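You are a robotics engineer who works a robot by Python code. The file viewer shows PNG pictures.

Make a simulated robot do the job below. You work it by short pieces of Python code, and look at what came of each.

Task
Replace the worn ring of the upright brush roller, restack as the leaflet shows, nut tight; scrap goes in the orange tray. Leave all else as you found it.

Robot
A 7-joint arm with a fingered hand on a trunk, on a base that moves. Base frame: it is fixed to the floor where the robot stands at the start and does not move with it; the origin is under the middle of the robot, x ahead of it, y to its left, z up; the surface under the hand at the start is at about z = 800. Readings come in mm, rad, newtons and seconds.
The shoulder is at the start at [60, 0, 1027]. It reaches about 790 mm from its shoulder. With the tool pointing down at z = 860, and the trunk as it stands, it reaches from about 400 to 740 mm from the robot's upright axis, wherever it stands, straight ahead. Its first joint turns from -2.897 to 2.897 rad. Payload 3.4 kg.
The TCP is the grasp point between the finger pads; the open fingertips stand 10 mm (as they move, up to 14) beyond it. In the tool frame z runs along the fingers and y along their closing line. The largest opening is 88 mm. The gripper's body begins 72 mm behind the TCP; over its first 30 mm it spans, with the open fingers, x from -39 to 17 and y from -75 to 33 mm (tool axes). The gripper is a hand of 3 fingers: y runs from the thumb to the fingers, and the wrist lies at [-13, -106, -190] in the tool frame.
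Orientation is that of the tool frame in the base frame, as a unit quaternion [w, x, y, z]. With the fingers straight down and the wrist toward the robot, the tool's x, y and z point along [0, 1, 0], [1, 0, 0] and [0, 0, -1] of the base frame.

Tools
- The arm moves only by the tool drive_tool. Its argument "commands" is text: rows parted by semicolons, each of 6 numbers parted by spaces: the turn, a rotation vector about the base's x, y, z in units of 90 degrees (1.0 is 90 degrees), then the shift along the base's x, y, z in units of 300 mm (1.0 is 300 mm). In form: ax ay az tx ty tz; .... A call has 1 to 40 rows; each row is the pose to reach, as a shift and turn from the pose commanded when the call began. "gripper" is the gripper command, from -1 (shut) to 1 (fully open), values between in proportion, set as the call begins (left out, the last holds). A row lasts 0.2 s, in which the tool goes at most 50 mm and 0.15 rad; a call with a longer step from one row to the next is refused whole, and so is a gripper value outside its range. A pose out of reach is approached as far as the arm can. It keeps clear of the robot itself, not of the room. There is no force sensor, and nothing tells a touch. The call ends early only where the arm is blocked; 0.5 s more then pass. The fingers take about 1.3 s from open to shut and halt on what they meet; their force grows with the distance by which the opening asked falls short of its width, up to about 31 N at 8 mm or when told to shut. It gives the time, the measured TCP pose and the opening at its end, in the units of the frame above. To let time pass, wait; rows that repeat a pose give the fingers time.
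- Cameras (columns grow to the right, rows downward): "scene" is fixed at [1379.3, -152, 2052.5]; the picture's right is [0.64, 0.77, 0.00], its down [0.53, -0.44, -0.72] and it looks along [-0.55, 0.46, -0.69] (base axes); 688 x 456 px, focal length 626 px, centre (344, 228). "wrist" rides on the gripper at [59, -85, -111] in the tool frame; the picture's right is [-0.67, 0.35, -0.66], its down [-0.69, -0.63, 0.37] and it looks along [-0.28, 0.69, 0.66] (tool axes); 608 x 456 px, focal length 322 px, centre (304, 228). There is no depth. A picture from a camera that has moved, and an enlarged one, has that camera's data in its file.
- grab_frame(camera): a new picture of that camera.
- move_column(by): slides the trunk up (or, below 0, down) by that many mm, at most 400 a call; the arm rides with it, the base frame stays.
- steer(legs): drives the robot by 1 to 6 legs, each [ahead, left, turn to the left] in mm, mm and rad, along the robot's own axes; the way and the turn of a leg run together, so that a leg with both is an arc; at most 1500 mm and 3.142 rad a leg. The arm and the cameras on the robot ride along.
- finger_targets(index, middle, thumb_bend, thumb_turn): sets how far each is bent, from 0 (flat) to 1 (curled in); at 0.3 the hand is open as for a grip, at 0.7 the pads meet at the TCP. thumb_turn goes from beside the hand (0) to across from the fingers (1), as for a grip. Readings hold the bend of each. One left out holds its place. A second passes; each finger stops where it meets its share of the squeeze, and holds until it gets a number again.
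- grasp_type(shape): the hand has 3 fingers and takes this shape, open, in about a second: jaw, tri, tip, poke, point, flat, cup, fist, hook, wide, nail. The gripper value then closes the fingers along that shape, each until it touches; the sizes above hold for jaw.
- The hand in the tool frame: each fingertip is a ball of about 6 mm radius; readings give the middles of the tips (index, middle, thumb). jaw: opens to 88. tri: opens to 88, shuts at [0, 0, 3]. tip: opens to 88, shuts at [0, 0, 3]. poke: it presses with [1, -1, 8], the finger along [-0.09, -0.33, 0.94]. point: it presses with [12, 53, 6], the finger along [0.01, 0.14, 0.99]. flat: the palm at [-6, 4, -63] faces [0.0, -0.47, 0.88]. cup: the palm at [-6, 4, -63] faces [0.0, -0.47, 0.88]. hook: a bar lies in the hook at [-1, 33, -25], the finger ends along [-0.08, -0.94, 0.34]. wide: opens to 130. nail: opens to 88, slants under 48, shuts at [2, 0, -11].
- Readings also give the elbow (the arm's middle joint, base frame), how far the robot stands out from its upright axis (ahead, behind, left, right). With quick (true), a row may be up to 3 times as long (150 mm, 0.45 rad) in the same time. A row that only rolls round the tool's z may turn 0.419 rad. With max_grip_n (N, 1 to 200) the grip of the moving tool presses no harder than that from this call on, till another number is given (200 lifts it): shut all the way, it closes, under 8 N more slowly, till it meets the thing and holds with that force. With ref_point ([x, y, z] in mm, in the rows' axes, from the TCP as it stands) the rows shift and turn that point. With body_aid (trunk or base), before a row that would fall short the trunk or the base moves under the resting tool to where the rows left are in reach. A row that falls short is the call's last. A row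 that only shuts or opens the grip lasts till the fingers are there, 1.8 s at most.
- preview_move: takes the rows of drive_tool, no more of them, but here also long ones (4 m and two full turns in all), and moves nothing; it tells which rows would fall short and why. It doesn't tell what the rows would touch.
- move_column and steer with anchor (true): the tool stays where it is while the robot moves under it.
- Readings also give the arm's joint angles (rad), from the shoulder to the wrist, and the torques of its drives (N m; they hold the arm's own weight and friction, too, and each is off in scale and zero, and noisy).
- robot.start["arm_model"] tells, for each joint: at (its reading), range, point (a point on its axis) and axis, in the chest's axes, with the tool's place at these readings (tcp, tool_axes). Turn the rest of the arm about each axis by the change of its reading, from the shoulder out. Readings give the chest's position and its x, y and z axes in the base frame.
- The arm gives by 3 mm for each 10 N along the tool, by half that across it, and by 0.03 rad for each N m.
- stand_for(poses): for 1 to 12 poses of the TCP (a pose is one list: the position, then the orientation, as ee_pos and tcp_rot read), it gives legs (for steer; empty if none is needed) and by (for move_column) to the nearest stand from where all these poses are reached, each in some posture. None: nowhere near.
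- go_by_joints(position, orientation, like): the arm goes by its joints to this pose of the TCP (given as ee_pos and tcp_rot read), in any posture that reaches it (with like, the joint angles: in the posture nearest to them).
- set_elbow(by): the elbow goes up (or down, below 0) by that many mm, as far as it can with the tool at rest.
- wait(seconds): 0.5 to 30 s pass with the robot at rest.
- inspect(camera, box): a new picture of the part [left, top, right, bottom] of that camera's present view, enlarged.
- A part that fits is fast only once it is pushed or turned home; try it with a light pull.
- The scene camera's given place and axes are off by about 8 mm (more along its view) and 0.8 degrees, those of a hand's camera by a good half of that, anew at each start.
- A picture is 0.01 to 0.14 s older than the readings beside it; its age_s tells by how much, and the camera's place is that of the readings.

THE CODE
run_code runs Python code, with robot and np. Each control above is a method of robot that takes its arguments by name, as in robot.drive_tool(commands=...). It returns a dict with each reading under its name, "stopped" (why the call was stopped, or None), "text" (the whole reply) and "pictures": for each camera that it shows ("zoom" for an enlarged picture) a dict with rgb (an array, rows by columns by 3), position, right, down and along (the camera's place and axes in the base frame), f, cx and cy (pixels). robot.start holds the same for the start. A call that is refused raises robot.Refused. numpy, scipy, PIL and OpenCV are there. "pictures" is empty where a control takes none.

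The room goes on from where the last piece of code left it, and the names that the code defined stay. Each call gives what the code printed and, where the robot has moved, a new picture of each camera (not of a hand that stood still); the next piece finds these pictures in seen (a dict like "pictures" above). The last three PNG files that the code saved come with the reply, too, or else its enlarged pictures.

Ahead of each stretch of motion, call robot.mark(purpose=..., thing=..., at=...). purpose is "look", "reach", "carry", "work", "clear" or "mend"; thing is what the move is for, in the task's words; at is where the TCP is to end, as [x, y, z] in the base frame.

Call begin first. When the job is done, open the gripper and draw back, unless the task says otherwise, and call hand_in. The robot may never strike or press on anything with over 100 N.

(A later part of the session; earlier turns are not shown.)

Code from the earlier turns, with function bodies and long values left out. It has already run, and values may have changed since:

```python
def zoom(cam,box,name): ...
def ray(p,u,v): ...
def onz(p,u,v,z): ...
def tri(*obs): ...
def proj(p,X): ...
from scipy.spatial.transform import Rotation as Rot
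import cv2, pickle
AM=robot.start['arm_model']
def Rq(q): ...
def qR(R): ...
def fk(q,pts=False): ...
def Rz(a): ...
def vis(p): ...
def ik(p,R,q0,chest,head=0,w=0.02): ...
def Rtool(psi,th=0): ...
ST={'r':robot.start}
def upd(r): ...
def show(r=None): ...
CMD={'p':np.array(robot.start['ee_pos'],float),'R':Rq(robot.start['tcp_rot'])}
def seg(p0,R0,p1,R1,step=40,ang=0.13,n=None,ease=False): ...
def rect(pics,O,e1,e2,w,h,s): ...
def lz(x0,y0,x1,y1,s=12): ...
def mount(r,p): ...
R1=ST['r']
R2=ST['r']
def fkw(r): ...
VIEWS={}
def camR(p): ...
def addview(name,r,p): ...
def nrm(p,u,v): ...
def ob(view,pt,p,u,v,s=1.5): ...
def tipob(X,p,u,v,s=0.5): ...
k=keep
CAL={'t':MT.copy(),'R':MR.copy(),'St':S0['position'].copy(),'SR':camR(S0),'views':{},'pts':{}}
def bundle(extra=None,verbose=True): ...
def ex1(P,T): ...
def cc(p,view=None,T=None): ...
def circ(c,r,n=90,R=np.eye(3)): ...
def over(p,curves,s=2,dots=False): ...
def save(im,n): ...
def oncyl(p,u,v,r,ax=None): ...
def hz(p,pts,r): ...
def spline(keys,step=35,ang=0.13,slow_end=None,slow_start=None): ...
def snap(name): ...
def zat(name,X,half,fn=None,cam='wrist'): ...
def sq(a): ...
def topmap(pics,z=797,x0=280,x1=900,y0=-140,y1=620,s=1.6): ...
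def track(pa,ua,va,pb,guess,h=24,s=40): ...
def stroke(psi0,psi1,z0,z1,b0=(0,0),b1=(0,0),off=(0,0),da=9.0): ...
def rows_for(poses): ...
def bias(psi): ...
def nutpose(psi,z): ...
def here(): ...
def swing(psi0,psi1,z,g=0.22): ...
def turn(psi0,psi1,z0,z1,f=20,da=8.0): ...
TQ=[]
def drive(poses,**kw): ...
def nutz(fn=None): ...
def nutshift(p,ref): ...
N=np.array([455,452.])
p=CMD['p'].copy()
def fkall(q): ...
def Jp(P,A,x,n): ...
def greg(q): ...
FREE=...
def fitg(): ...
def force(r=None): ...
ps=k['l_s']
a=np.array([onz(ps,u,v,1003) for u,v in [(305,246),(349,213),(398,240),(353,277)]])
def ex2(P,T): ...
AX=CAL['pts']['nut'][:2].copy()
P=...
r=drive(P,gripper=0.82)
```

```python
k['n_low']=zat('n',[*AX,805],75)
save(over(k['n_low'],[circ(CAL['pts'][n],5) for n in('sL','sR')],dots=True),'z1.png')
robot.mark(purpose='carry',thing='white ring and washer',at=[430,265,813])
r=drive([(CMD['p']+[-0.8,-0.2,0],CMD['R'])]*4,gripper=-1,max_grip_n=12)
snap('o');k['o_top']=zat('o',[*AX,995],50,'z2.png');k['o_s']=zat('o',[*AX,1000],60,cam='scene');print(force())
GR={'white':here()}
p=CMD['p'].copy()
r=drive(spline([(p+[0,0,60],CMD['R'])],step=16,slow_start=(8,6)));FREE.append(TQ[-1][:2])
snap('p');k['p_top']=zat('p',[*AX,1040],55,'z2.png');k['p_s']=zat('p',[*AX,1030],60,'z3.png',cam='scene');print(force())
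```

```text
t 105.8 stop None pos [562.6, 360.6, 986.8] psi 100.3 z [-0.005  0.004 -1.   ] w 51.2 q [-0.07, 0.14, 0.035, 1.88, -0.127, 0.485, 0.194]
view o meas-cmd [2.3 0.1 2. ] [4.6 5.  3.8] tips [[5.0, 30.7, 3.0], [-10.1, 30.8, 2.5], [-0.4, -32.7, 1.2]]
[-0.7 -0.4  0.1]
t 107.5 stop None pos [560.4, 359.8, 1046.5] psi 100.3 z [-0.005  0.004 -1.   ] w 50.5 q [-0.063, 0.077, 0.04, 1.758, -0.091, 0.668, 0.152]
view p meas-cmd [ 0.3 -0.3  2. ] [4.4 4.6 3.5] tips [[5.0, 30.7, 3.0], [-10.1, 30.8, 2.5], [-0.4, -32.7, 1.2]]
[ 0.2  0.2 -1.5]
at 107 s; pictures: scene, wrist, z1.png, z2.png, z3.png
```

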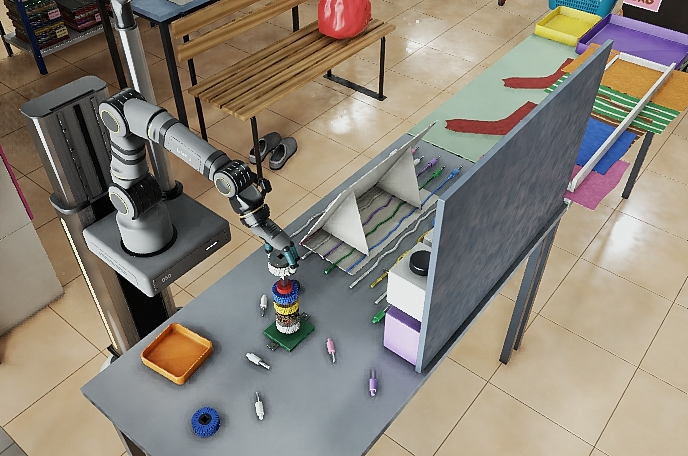

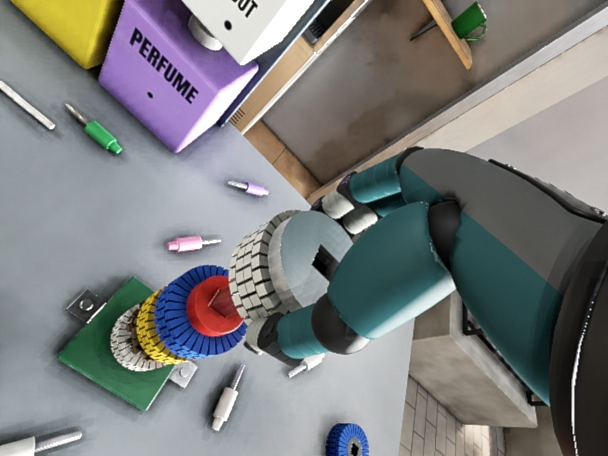

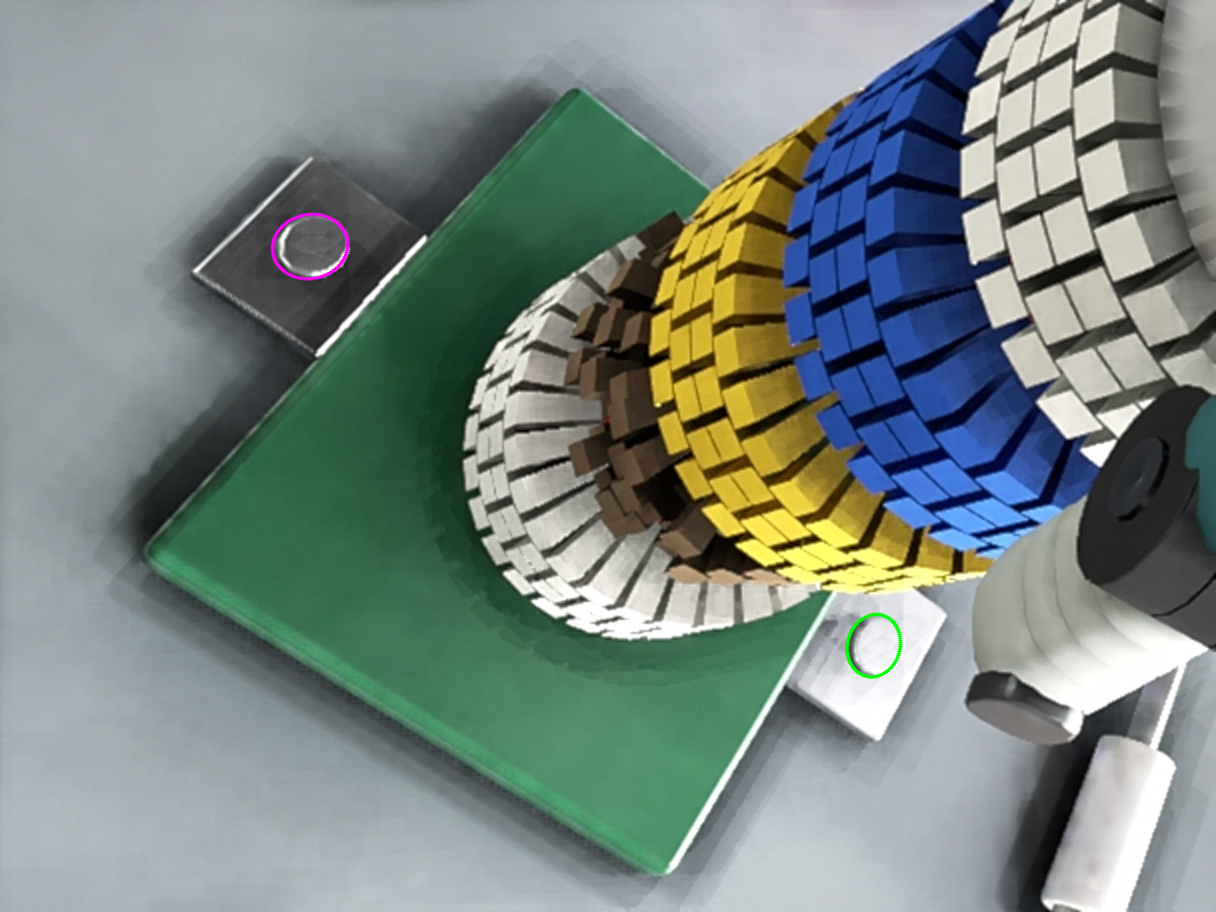

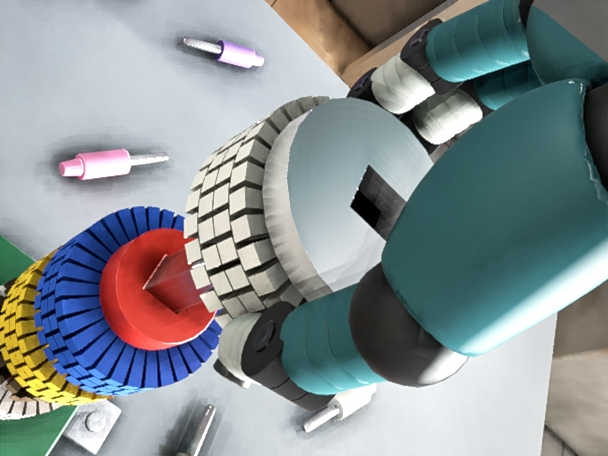

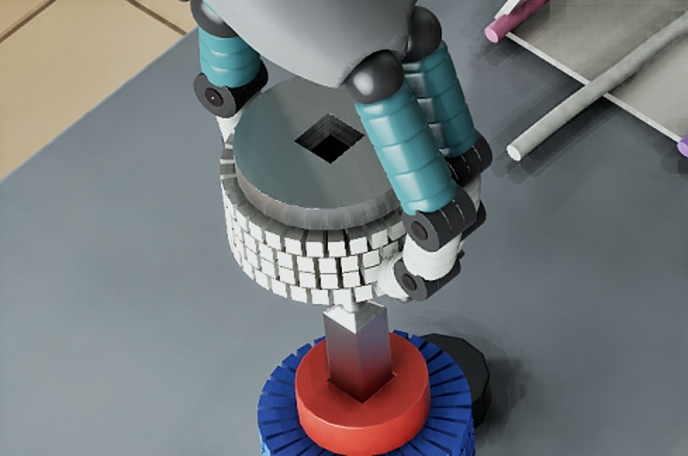

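```python
ob('n','sL',k['n_low'],157.5,122,2);ob('n','sR',k['n_low'],438.5,322,2);ob('n','tL1',k['n_low'],97,135,2);ob('n','tL2',k['n_low'],156,79,2);ob('n','tR1',k['n_low'],438,370,2);ob('n','tR2',k['n_low'],473,307,2)
ob('m','nutT',k['m_top'],346,220);ob('l','nutT',k['l_top'],349,213,4)
bundle(ex2,False);AX=CAL['pts']['nut'][:2].copy();print(AX,CAL['pts']['stud'],CAL['pts']['tL1'],CAL['pts']['nutT'],CAL['t'])
pm_=cc(k['m_top'],'m')
for z in (809,811,813):
    a=np.array([onz(pm_,u,v,z) for u,v in [(329,116),(287,129),(257,168),(249,224),(273,283),(372,127),(409,163),(428,216),(426,269)]])
    c=onz(pm_,346,220,z);print(z,c,np.linalg.norm(a-c,axis=1).mean())
W=np.array([430,265.]);R100=Rtool(100)
P=spline([([525,335,1046],R100),([465,290,1000],R100),([*W,900],R100),([*W,811.5],R100)],step=32,slow_start=(0,14),slow_end=(6,5))
r=drive(P);print(len(P),force())
snap('q');k['q_top']=zat('q',[*W,820],55,'z2.png');k['q_s']=zat('q',[*W,815],60,'z3.png',cam='scene');k['q_s2']=zat('q',[*AX,990],50,'z1.png',cam='scene')
```

```text
[561.741 360.182] [ 561.774  360.235 1015.933] [537.225 422.958 802.409] [456.992 452.764 813.176] [  56.534  -89.931 -110.133]
809 [459.621 454.76  809.   ] 18.49036216737214
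811 [458.376 453.789 811.   ] 18.226356800573672
813 [457.132 452.818 813.   ] 17.962351433775208
t 109.7 stop None pos [433.7, 264.9, 907.9] psi 100.3 z [-0.005  0.004 -1.   ] w 49.9 q [-0.152, -0.234, -0.291, 2.56, 0.19, 0.175, -0.333]
14 [-3.2 -1.1  3.7]
view q meas-cmd [ 4.1 -0.3 95.8] [5.  4.6 3.4] tips [[6.0, 31.3, 2.3], [-10.1, 30.8, 2.5], [0.5, -33.1, 2.0]]
at 110 s; pictures: scene, wrist, z2.png, z3.png, z1.png
```

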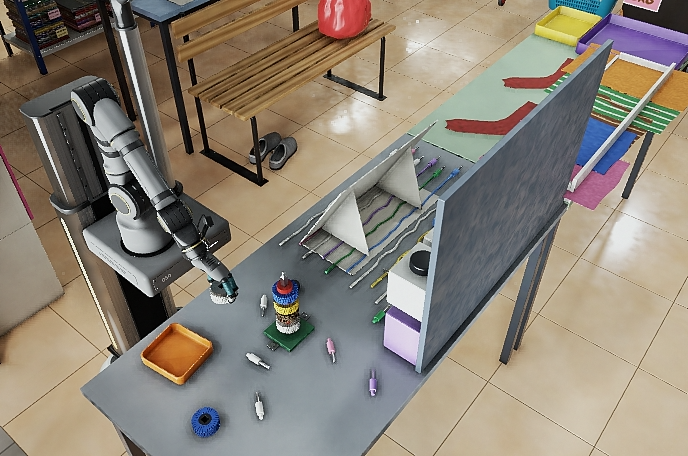

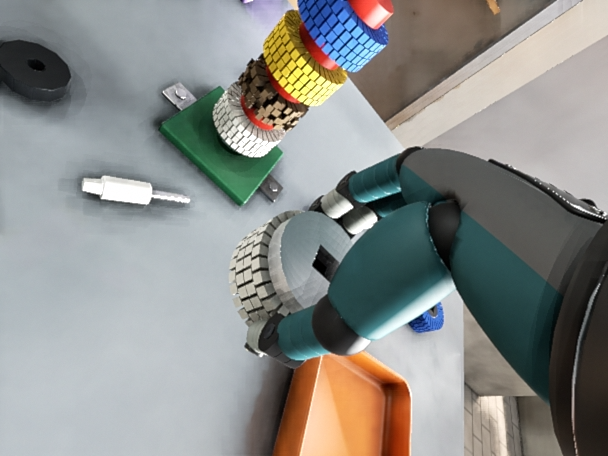

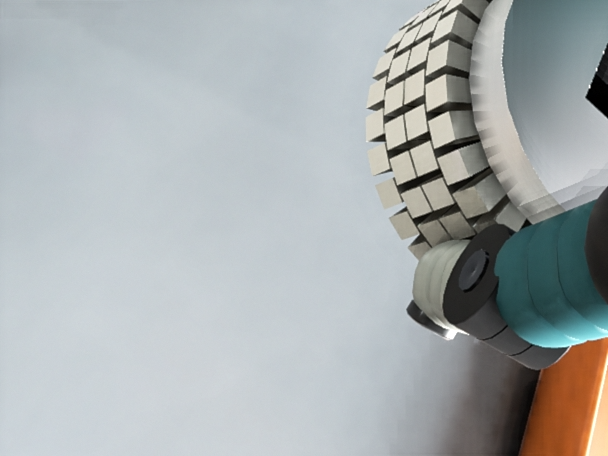

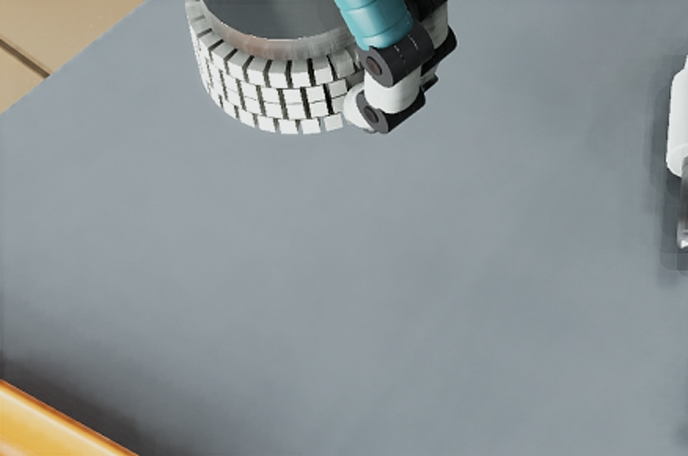

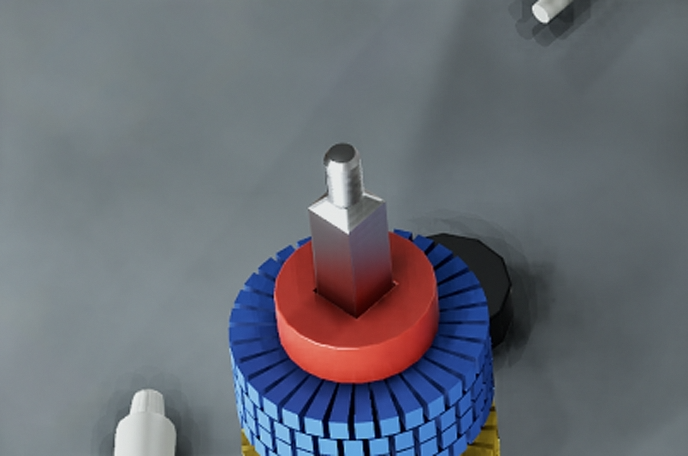

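```python
print(r['text'])
print(robot.preview_move(commands='0 0 0 0 0 0')['text'])
t,R=VIEWS['q'];print(t,[t+R@np.array(f) for f in r['fingertips']])
print([p.round(1).tolist() for p,_ in P])
```

```text
t: 109.7
ee_pos: [433.7, 264.9, 907.9]
tcp_rot: [-0.003, 0.641, 0.768, 0.0]
grip_width: 49.9
shape: jaw
bend: [0.47, 0.48, 0.48, 1.0]
fingertips: [[6.0, 31.3, 2.3], [-10.1, 30.8, 2.5], [0.5, -33.1, 2.0]]
joint angles: [-0.152, -0.234, -0.291, 2.56, 0.19, 0.175, -0.333]
joint torques: [-0.67, -2.97, 0.07, -4.27, 0.12, -0.65, 0.03]
elbow: [85.1, 210.2, 1290.8]
out of reach, approached as far as the arm can: row 9 (row 9: joint 4 at its end (1 is at the shoulder); short by 29.0 mm and 0.0 rad)
joints allow a turn about the tool's z of: [0.0, 0.0]
trunk travel left (down, up): [-500.0, 90.0]
robot x, y, heading: [51.1, 216.3, 0.177]
stands out: [443.0, 261.0, 273.0, 274.0]
chest position: [50.8, 218.2, 1026.4]
chest axes: [[0.9849, 0.1731, 0.0006], [-0.1731, 0.9849, -0.0005], [-0.0007, 0.0004, 1.0]]
every row is in reach
fingertips at the last pose, as now bent (base frame): [[464.0, 277.0, 904.0], [467.0, 261.0, 904.0], [401.0, 260.0, 905.0]]
[434.15 264.74 907.33] [array([463.882, 276.198, 904.951]), array([466.239, 260.265, 904.66 ]), array([401.475, 259.382, 905.452])]
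[[545.0, 349.4, 1044.9], [521.6, 332.4, 1043.4], [500.5, 316.6, 1027.2], [479.3, 300.7, 1011.0], [461.8, 287.7, 990.8], [451.8, 280.6, 962.4], [442.2, 273.7, 934.9], [432.2, 266.6, 906.4], [430.0, 265.0, 876.1], [430.0, 265.0, 847.3], [430.0, 265.0, 830.4], [430.0, 265.0, 821.4], [430.0, 265.0, 815.5], [430.0, 265.0, 811.5]]
at 110 s; pictures: scene, wrist
```

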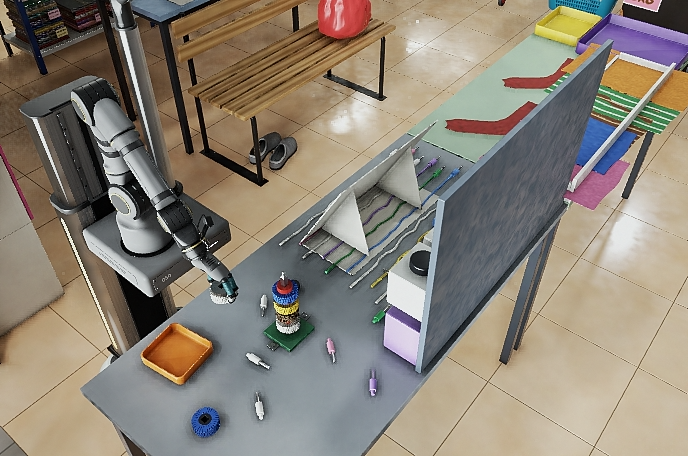

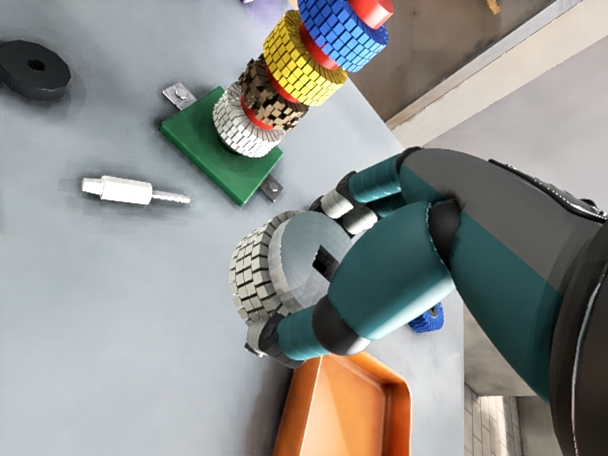

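```python
_drive1=drive
def drive(poses,check=True,**kw):
    if check:
        t=robot.preview_move(commands=rows_for(poses))['text']
        if not t.startswith('every row'): raise RuntimeError(t)
    r=_drive1(poses,**kw)
    if 'out of reach' in r['text'] or 'blocked' in r['text']: print('!!',r['text']);raise RuntimeError('short')
    return r
k['q_low']=zat('q',[*AX,805],75)
k['q_nut']=zat('q',CAL['pts']['nutT'],30,'z1.png')
CMD['p']=np.array([433,264.9,905.8])
W=np.array([476,262.])
robot.mark(purpose='carry',thing='white ring and washer',at=[477,262,814])
P=spline([([465,263,880],R100),([*W,850],R100),([*W,813],R100)],step=26,slow_start=(0,12),slow_end=(6,5))
r=drive(P);print(len(P),force())
snap('r');k['r_top']=zat('r',[*W,820],55,'z2.png');k['r_s']=zat('r',[*W,815],60,'z3.png',cam='scene')
```

```text
t 112.1 stop None pos [477.2, 261.2, 814.8] psi 100.2 z [-0.006  0.005 -1.   ] w 50.5 q [-0.635, 0.384, -0.82, 2.428, 2.164, 0.386, -2.147]
8 [ 0.1 -0.2  2. ]
view r meas-cmd [ 1.8 -0.4  1. ] [5.1 6.5 3. ] tips [[4.4, 30.7, 3.1], [-9.7, 30.2, 3.3], [0.3, -33.1, 2.8]]
at 112 s; pictures: scene, wrist, z1.png, z2.png, z3.png
```

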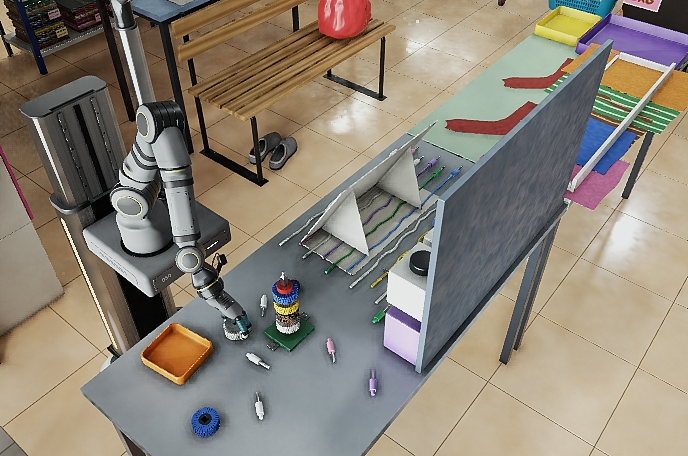

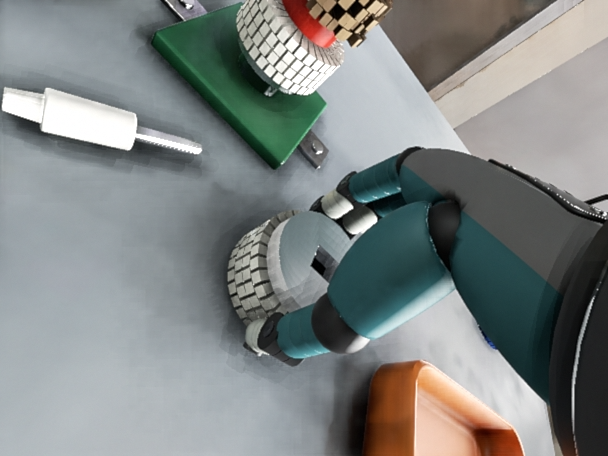

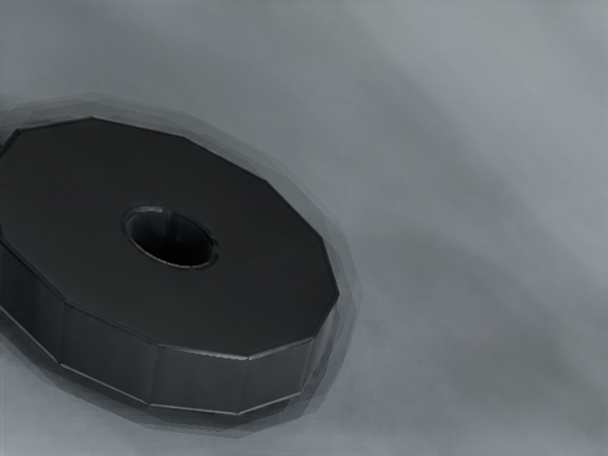

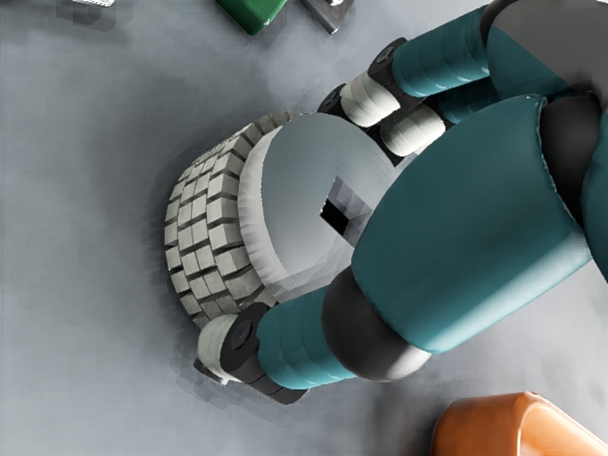

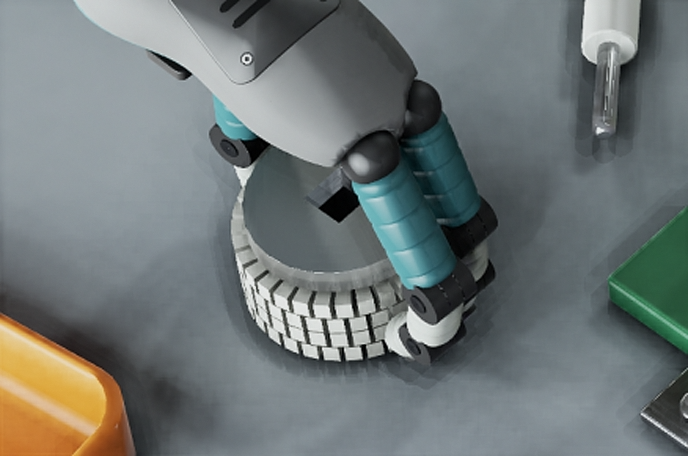

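```python
def common(p,box=(205,190,365,370),s=4):
    u,v=np.meshgrid(box[0]+(np.arange((box[2]-box[0])*s)+.5)/s,box[1]+(np.arange((box[3]-box[1])*s)+.5)/s)
    return cv2.remap(p['rgb'],((u-304)/322.3*p['f']+p['cx']-.5).astype(np.float32),((v-228)/322.3*p['f']+p['cy']-.5).astype(np.float32),cv2.INTER_CUBIC)
def toolcam(box=(205,190,365,370),s=4):
    R=CAL['R'];return dict(position=CAL['t'],right=R[:,0],down=R[:,1],along=R[:,2],f=322.3*s,cx=(304-box[0])*s,cy=(228-box[1])*s)
def sqr(c,w,ang,R=np.eye(3)):
    a=np.radians(ang+45+90*np.arange(5));return np.array(c)+(R@np.array([np.cos(a),np.sin(a),0*a])*w/2**.5).T
t,R=CAL['views'].get('o',VIEWS['o']);t=np.array([562.3,360.9,986.3])
tl=lambda X:(X-t)@R
mod=[tl(circ([*AX,1003.3],25)),tl(circ([*AX,996],29)),tl(circ([*AX,972],29)),tl(sqr([*AX,1003.3],13,11))]
ims=[]
for n in ('o_top','p_top','r_top'):
    c=toolcam();c['rgb']=common(k[n]);ims.append(over(c,mod,s=1,dots=True))
save(np.hstack(ims),'z1.png')
```

```text
at 112 s; pictures: z1.png
```

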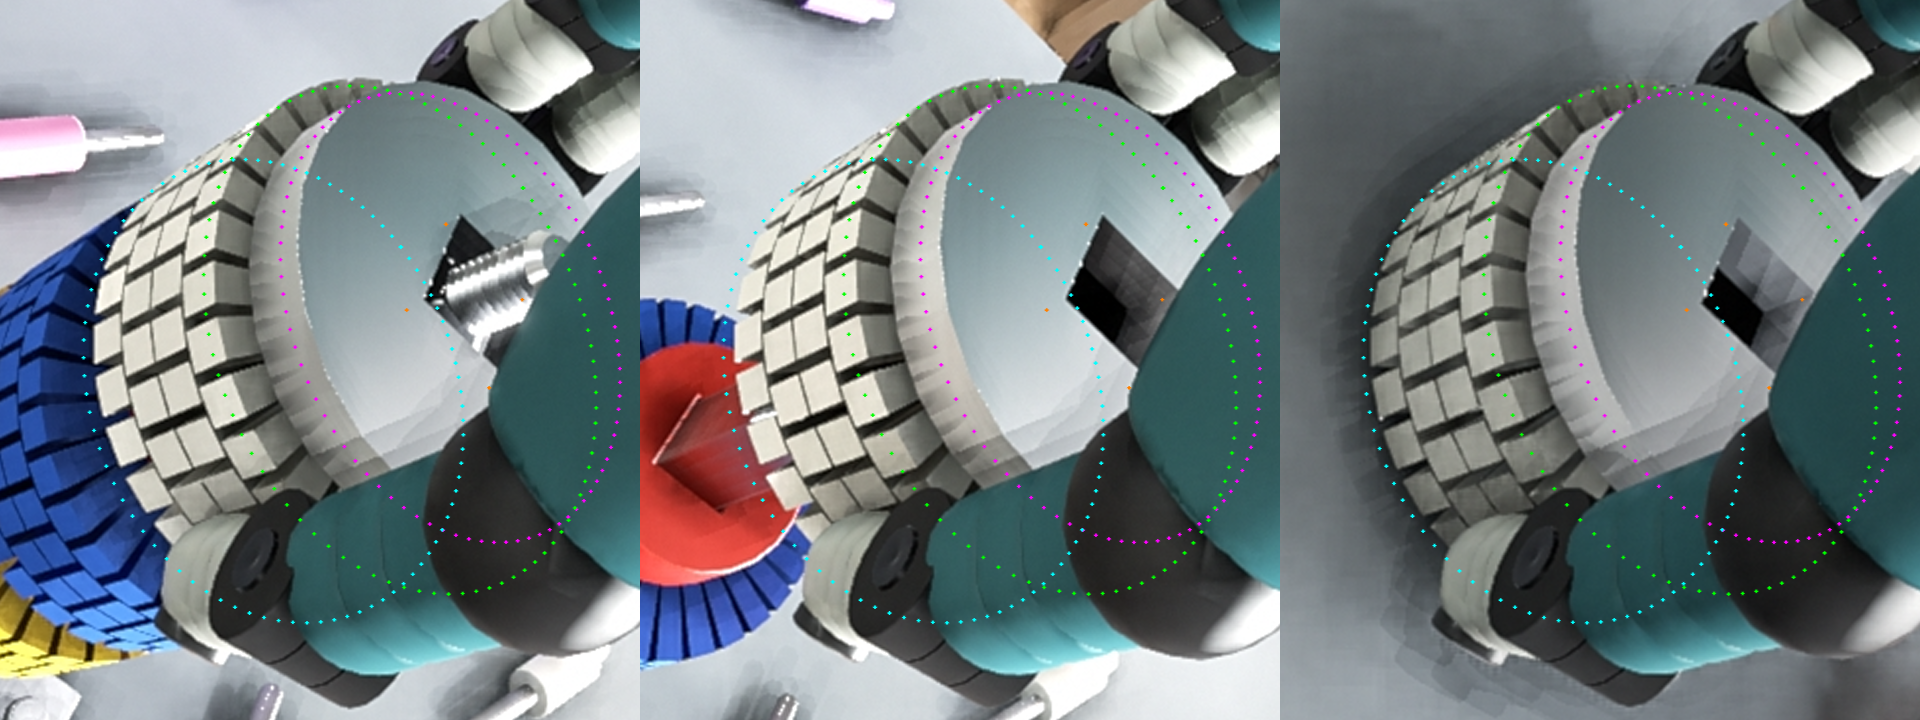

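```python
ob('q','nutT',k['q_nut'],170,237,4)
DOWN={'white':(CMD['p']+[0,0,-0.8],CMD['R'])}
RT=Rtool(100,35)
for nm,p_,R_ in [('blue',[562,360,952],RT),('top',[562,360,1050],RT),('worn',[562,360,880],RT),('B',[685,295,816],RT),('Y',[585,165,816],RT),('tray',[450,115,820],RT),('trayv',[450,115,838],R100),('new',[650,72,816],RT),('newv',[650,72,834],R100)]:
    q,e,er=ik(p_,R_,np.array([-0.1,0.3,-0.2,1.9,0.9,0.7,-0.8]),np.array([50.5,218,1027]),10);print(nm,q.round(2),round(e,1),round(er,3))
robot.mark(purpose='clear',thing='white ring and washer',at=[477,262,860])
p=DOWN['white'][0]
r=drive([(p,R100)]);r=drive([(p,R100),(p+[0,0,12],R100),(p+[0,0,42],R100)],gripper=0.82);FREE.append(TQ[-1][:2])
snap('s');k['s_top']=zat('s',[*W,825],50,'z1.png')
robot.mark(purpose='reach',thing='blue ring',at=[562,360,953])
G=np.array([AX[0]-1.3,AX[1]-0.5,951.3])
P=spline([([492,262,895],Rtool(100,8)),([540,272,955],Rtool(100,25)),([568,305,980],RT),(G+[3,-20,10],RT),(G,RT)],step=36,slow_end=(10,10))
r=drive(P);FREE.append(TQ[-1][:2])
snap('t');k['t_top']=zat('t',[*AX,965],60,'z2.png');k['t_s']=zat('t',[*AX,970],75,'z3.png',cam='scene')
```

```text
blue [ 0.01  0.28 -0.19  1.97  1.29  0.67 -0.95] 0.0 0.0
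top [-0.05  0.13 -0.25  1.82  0.97  0.8  -0.55] 0.0 0.0
worn [ 0.05  0.46 -0.15  2.    1.57  0.65 -1.29] 0.0 0.0
B [ 0.28  1.   -0.05  1.28  1.27  0.74 -1.04] 0.0 0.0
Y [ 0.52  0.82 -0.16  1.63  1.33  0.96 -1.39] 0.0 0.0
tray [ 0.65  0.63 -0.32  2.03  1.3   1.11 -1.71] 0.0 0.0
trayv [ 0.24  0.23 -0.49  2.39  1.56  0.5  -2.11] 0.0 0.0
new [ 0.68  1.2  -0.13  0.89  1.1   1.15 -1.05] 0.0 0.0
newv [ 0.42  0.8  -0.22  1.44  1.02  0.55 -1.33] 0.0 0.0
t 112.3 stop None pos [477.0, 261.0, 814.8] psi 100.1 z [-0.005  0.007 -1.   ] w 50.5 q [-0.635, 0.384, -0.822, 2.428, 2.164, 0.387, -2.147]
t 114.9 stop None pos [476.4, 261.7, 855.3] psi 100.1 z [-0.005  0.007 -1.   ] w 80.4 q [-0.586, 0.157, -0.77, 2.429, 1.778, 0.206, -1.859]
view s meas-cmd [ 1.5 -0.6  0.6] [5.7 5.6 1.7] tips [[5.2, 46.4, 2.3], [-9.9, 44.8, 4.9], [-0.2, -46.0, 1.6]]
t 117.2 stop None pos [562.7, 359.6, 952.7] psi 100.1 z [-0.104  0.57  -0.815] w 80.4 q [-0.417, 0.351, -0.677, 1.963, 1.431, 0.808, -0.991]
view t meas-cmd [2.4 1.  0.5] [6.5 4.1 0.9] tips [[5.2, 46.4, 2.3], [-9.9, 44.8, 4.9], [-0.2, -46.0, 1.6]]
at 117 s; pictures: scene, wrist, z1.png, z2.png, z3.png
```

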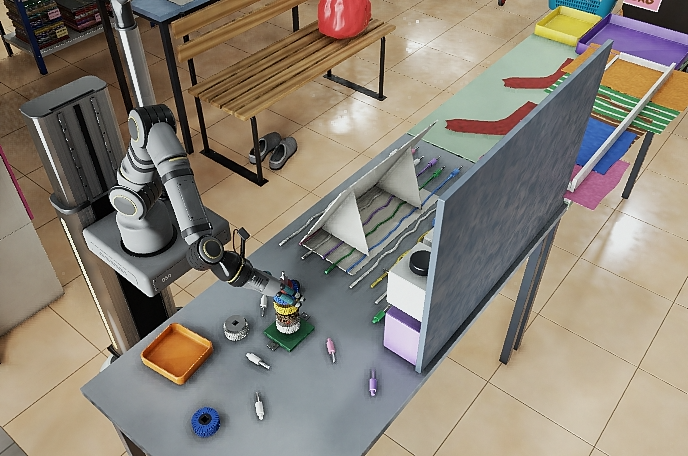

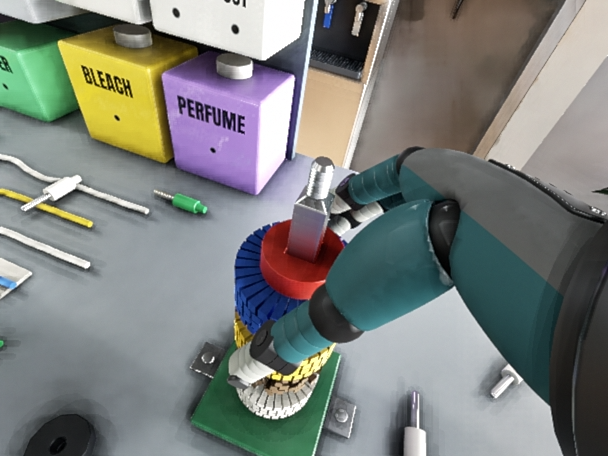

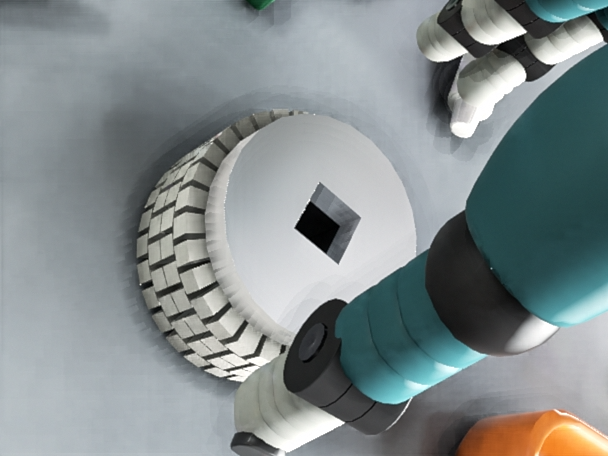

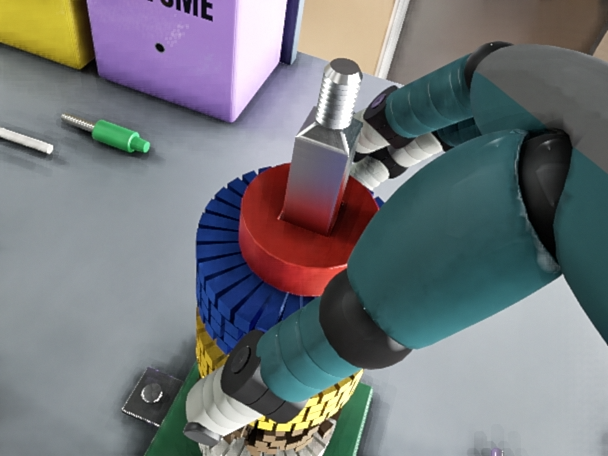

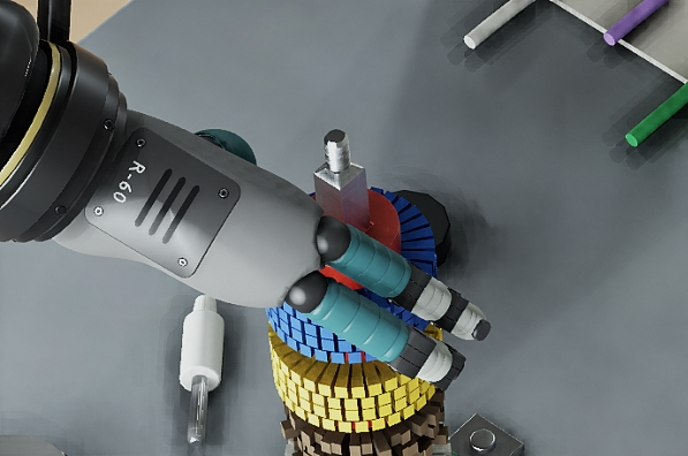

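```python
ob('t','stud',k['t_top'],346,66,2);ob('t','sL',k['t_top'],152,392);ob('t','dot',k['t_top'],160,48);ob('t','tL1',k['t_top'],122,408);ob('t','tL2',k['t_top'],147,367)
ob('t','nutT',k['t'],59,444,0.8);ob('t','sR',k['t'],341,415,0.7)
bundle(ex2);AX=CAL['pts']['nut'][:2].copy()
t,R=CAL['views']['t'];print('tcp',t,[ (t+R@np.array(f)-[*AX,0]).round(1) for f in ST['r']['fingertips']])
p=cc(k['t_top'],'t')
save(over(p,[circ([*AX,972.5],18),circ([*AX,960.5],29),circ([*AX,936.5],29),sqr([*AX,997],12,11),circ(CAL['pts']['stud'],3)],dots=False),'z1.png')
```

```text
mount [-2.3 -5.5  0.5 -3.8  4.2  1.1] sd [0.5 0.6 0.5 1.8 1.9 1.7] scene [ 1.   3.5 -5.   9.3  1.1  3.3] cost 19.9
dot [730.3 566.4 848.8] [2.3 1.3 2.1]
new [650.   72.  822.2] [1.  1.2 1.4]
nut [ 561.8  360.1 1022.5] [0.4 0.4 0.5]
nutT [456.2 451.8 814.1] [0.6 0.7 1.1]
nutf [ 561.7  360.1 1022.9] [0.4 0.4 0.7]
sL [551.  416.  805.3] [0.5 0.4 0.8]
sR [572.7 304.1 805.3] [0.5 0.4 0.8]
stud [ 562.   360.1 1016.2] [0.5 0.4 0.7]
tL1 [537.4 423.  802.3] [0.5 0.4 0.8]
tL2 [560.1 427.7 802.3] [0.5 0.4 0.8]
tR1 [563.5 292.3 802.2] [0.5 0.5 0.8]
tR2 [586.  297.  802.4] [0.6 0.5 0.8]
view 0 [ 0.2 -0.2  0.2  0.4 -0.7 -0.4]
view b [ 0.3 -0.1  0.3 -0.4 -1.2  0.2]
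view c [ 0.4 -0.5  0.1 -0.3 -0.3 -1.3]
view d [-1.  -0.1  0.4  0.   0.1 -0.1]
view e [ 0.4  0.4 -0.2  0.7 -0.3 -0.1]
view f [ 0.6 -0.3  0.1 -0.3 -0.2  0. ]
view g [-0.  0.  0. -0. -0. -0.]
view h [ 0. -0.  0.  0.  0. -0.]
view i [ 0.  0.  0. -0.  0.  0.]
view j [-0. -0. -0. -0.  0.  0.]
view k [ 0. -0.  0. -0. -0. -0.]
view l [-0.2  0.  -0.7  0.2  0.5  0.3]
view m [-0.3 -0.  -0.2 -0.   0.1  0. ]
view n [-0.2  0.  -0.2 -0.   0.3  0.5]
view o [ 0.  0.  0.  0. -0. -0.]
view p [ 0. -0. -0. -0.  0.  0.]
view q [-0.1  0.2  0.1  0.4  0.   0.2]
view r [-0.  0.  0. -0. -0. -0.]
view s [ 0.  0. -0.  0.  0.  0.]
view t [-0.3  0.4  0.  -0.2 -0.3 -0.1]
tips [-0.8  1.1 -0.4 -0.6  0.5 -0.1  0.5 -1.6  0.5  1. ]
tcp [562.516 361.035 951.821] [array([ 45.4,  14.5, 952.8]), array([ 45.7,   3.6, 942. ]), array([-44.8,  -6.4, 950.5])]
at 117 s; pictures: z1.png
```

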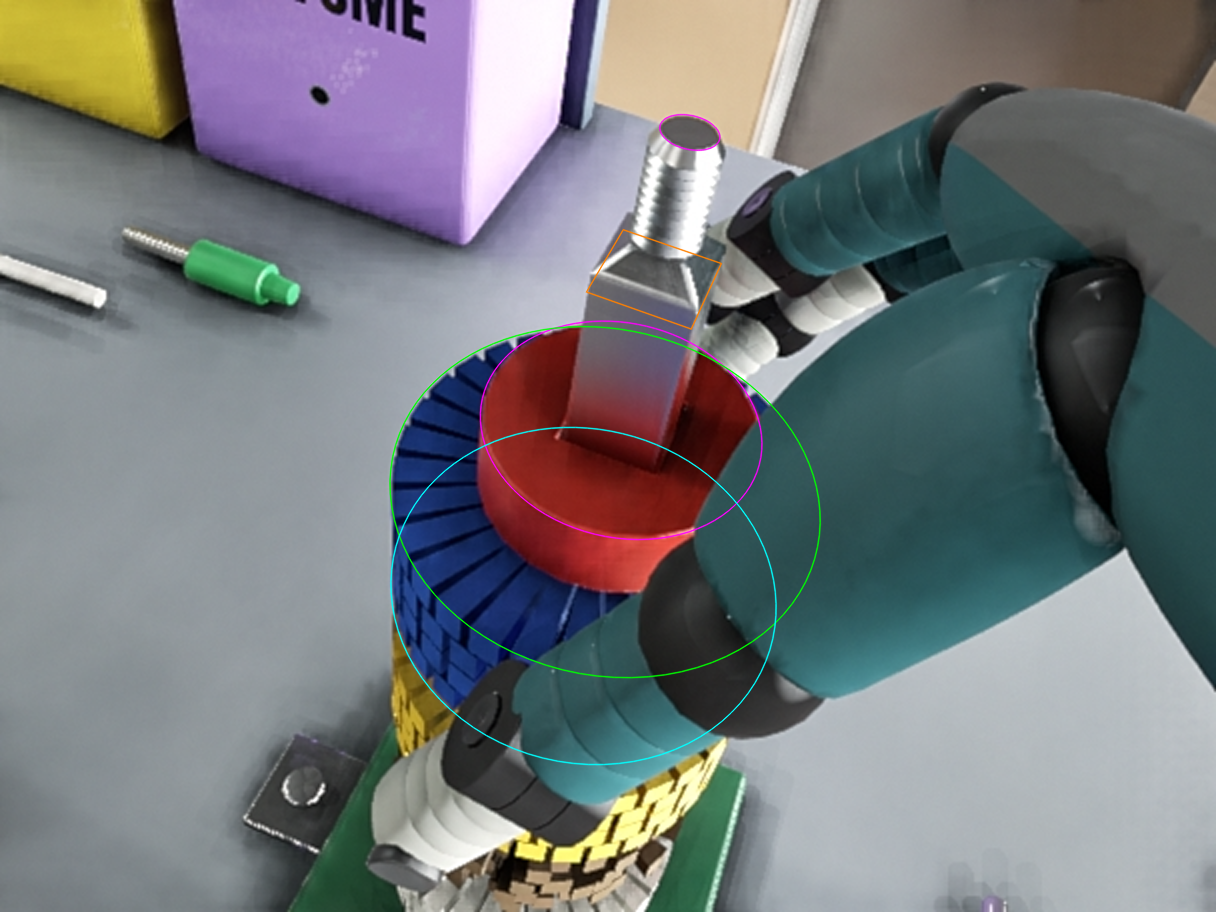

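```python
robot.mark(purpose='carry',thing='blue ring and spacer',at=[685,295,817])
r=drive([(CMD['p']+[-0.7,-1.3,1.7],RT)]*4,gripper=-1,max_grip_n=12)
snap('u');k['u_top']=zat('u',[*AX,965],60);print(force())
GR['blue']=here();p=CMD['p'].copy()
r=drive(spline([(p+[0,0,94],RT)],step=16,slow_start=(8,6)));FREE.append(TQ[-1][:2])
snap('v');k['v_top']=zat('v',[*AX,1055],60);k['v_s']=zat('v',[*AX,1035],60,'z3.png',cam='scene');print(force())
def cmpare(names,mod=[],box=(215,190,375,370)):
    ims=[]
    for n in names:
        c=toolcam(box);c['rgb']=common(k[n],box);ims.append(over(c,mod,s=1,dots=True))
    return np.hstack(ims)
t,R=VIEWS['u'];t=(t+VIEWS['v'][0]-[0,0,94])/2
modB=[tl(circ([*AX,972.5],18)),tl(circ([*AX,960.5],29)),tl(circ([*AX,936.5],29)),tl(sqr([*AX,972.5],13.3,11))]
save(cmpare(['u_top','v_top'],modB),'z1.png')
```

```text
t 118.6 stop None pos [561.2, 358.7, 953.6] psi 100.1 z [-0.102  0.57  -0.815] w 56.4 q [-0.417, 0.346, -0.681, 1.967, 1.424, 0.81, -0.99]
view u meas-cmd [1.6 1.3 0.7] [6.9 1.3 1.4] tips [[5.2, 32.0, 4.1], [-9.3, 33.6, 2.7], [-0.9, -35.7, 2.3]]
[ 0.4 -0.5  0.3]
t 120.8 stop None pos [561.5, 360.4, 1047.2] psi 100.1 z [-0.102  0.57  -0.815] w 51.0 q [-0.487, 0.175, -0.737, 1.827, 1.079, 0.859, -0.611]
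view v meas-cmd [2.2 2.  0.1] [6.4 2.3 1.6] tips [[4.9, 30.5, 3.4], [-9.0, 31.4, 3.4], [-0.1, -34.0, 2.0]]
[-0.2 -0.9 -0.3]
at 121 s; pictures: scene, wrist, z3.png, z1.png
```

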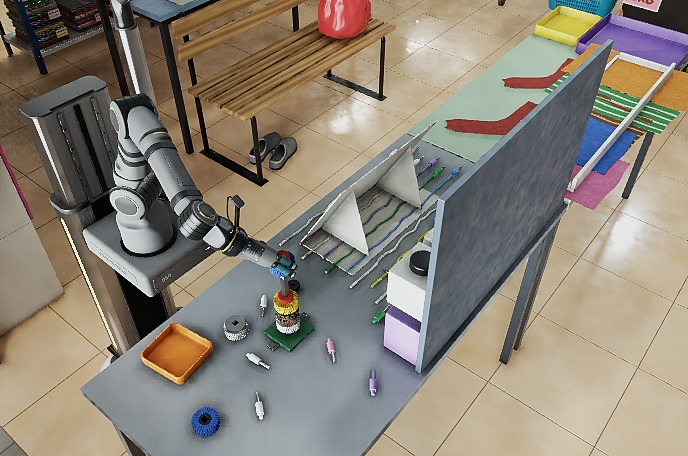

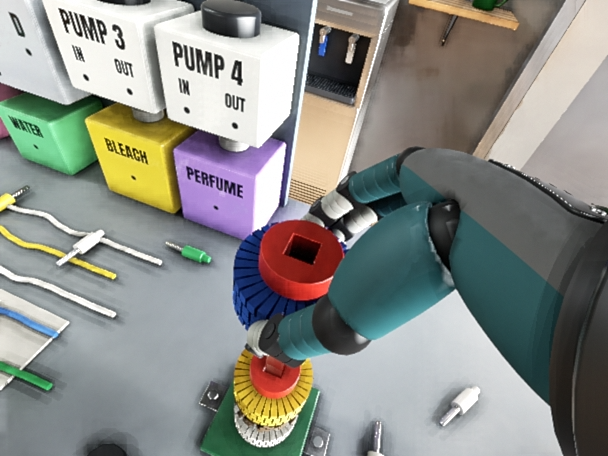

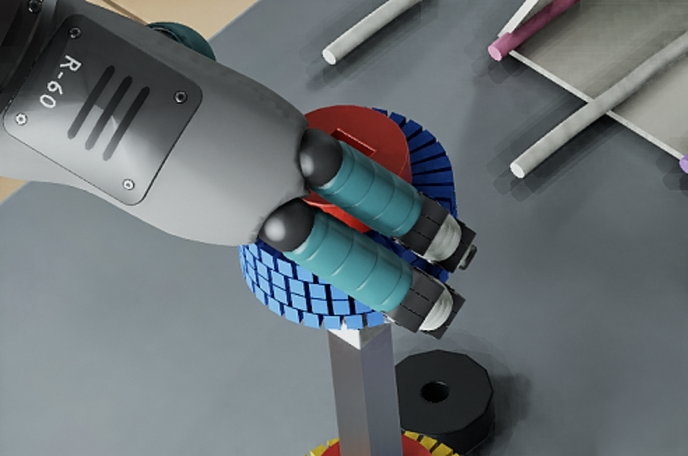

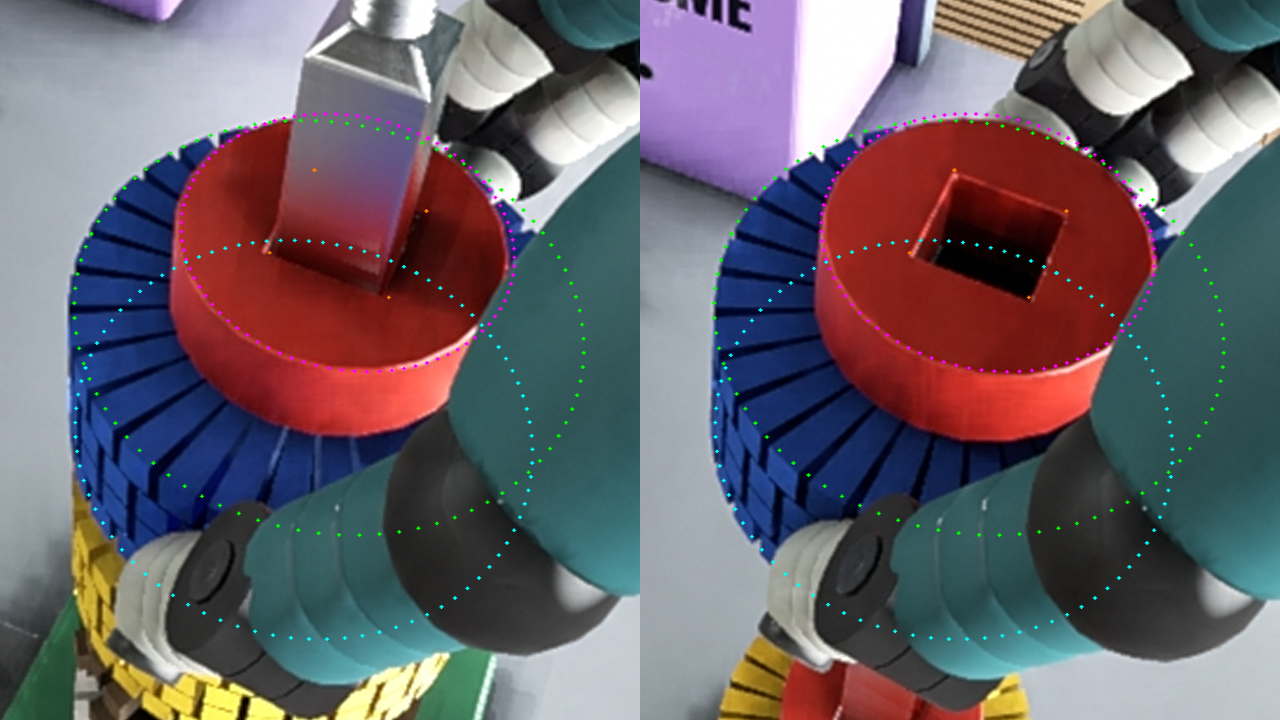

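```python
B=np.array([683,296.])
P=spline([([625,330,1047],RT),([668,305,1000],RT),([*B,930],RT),([*B,816.2],RT)],step=32,slow_start=(0,14),slow_end=(6,5))
r=drive(P);print(len(P),force())
snap('w');k['w_top']=zat('w',[*B,828],60);k['w_s']=zat('w',[*B,815],60,'z3.png',cam='scene')
save(cmpare(['v_top','w_top'],modB),'z1.png')
```

```text
t 124.0 stop None pos [685.3, 297.3, 816.5] psi 100.1 z [-0.104  0.57  -0.815] w 50.8 q [-0.007, 1.066, -0.504, 1.281, 1.635, 0.963, -1.07]
14 [-0.2 -0.5  0.4]
view w meas-cmd [2.1 0.5 0.2] [6.  4.  1.9] tips [[4.9, 30.5, 3.4], [-9.0, 31.4, 3.4], [-0.5, -32.7, 2.9]]
at 124 s; pictures: scene, wrist, z3.png, z1.png
```

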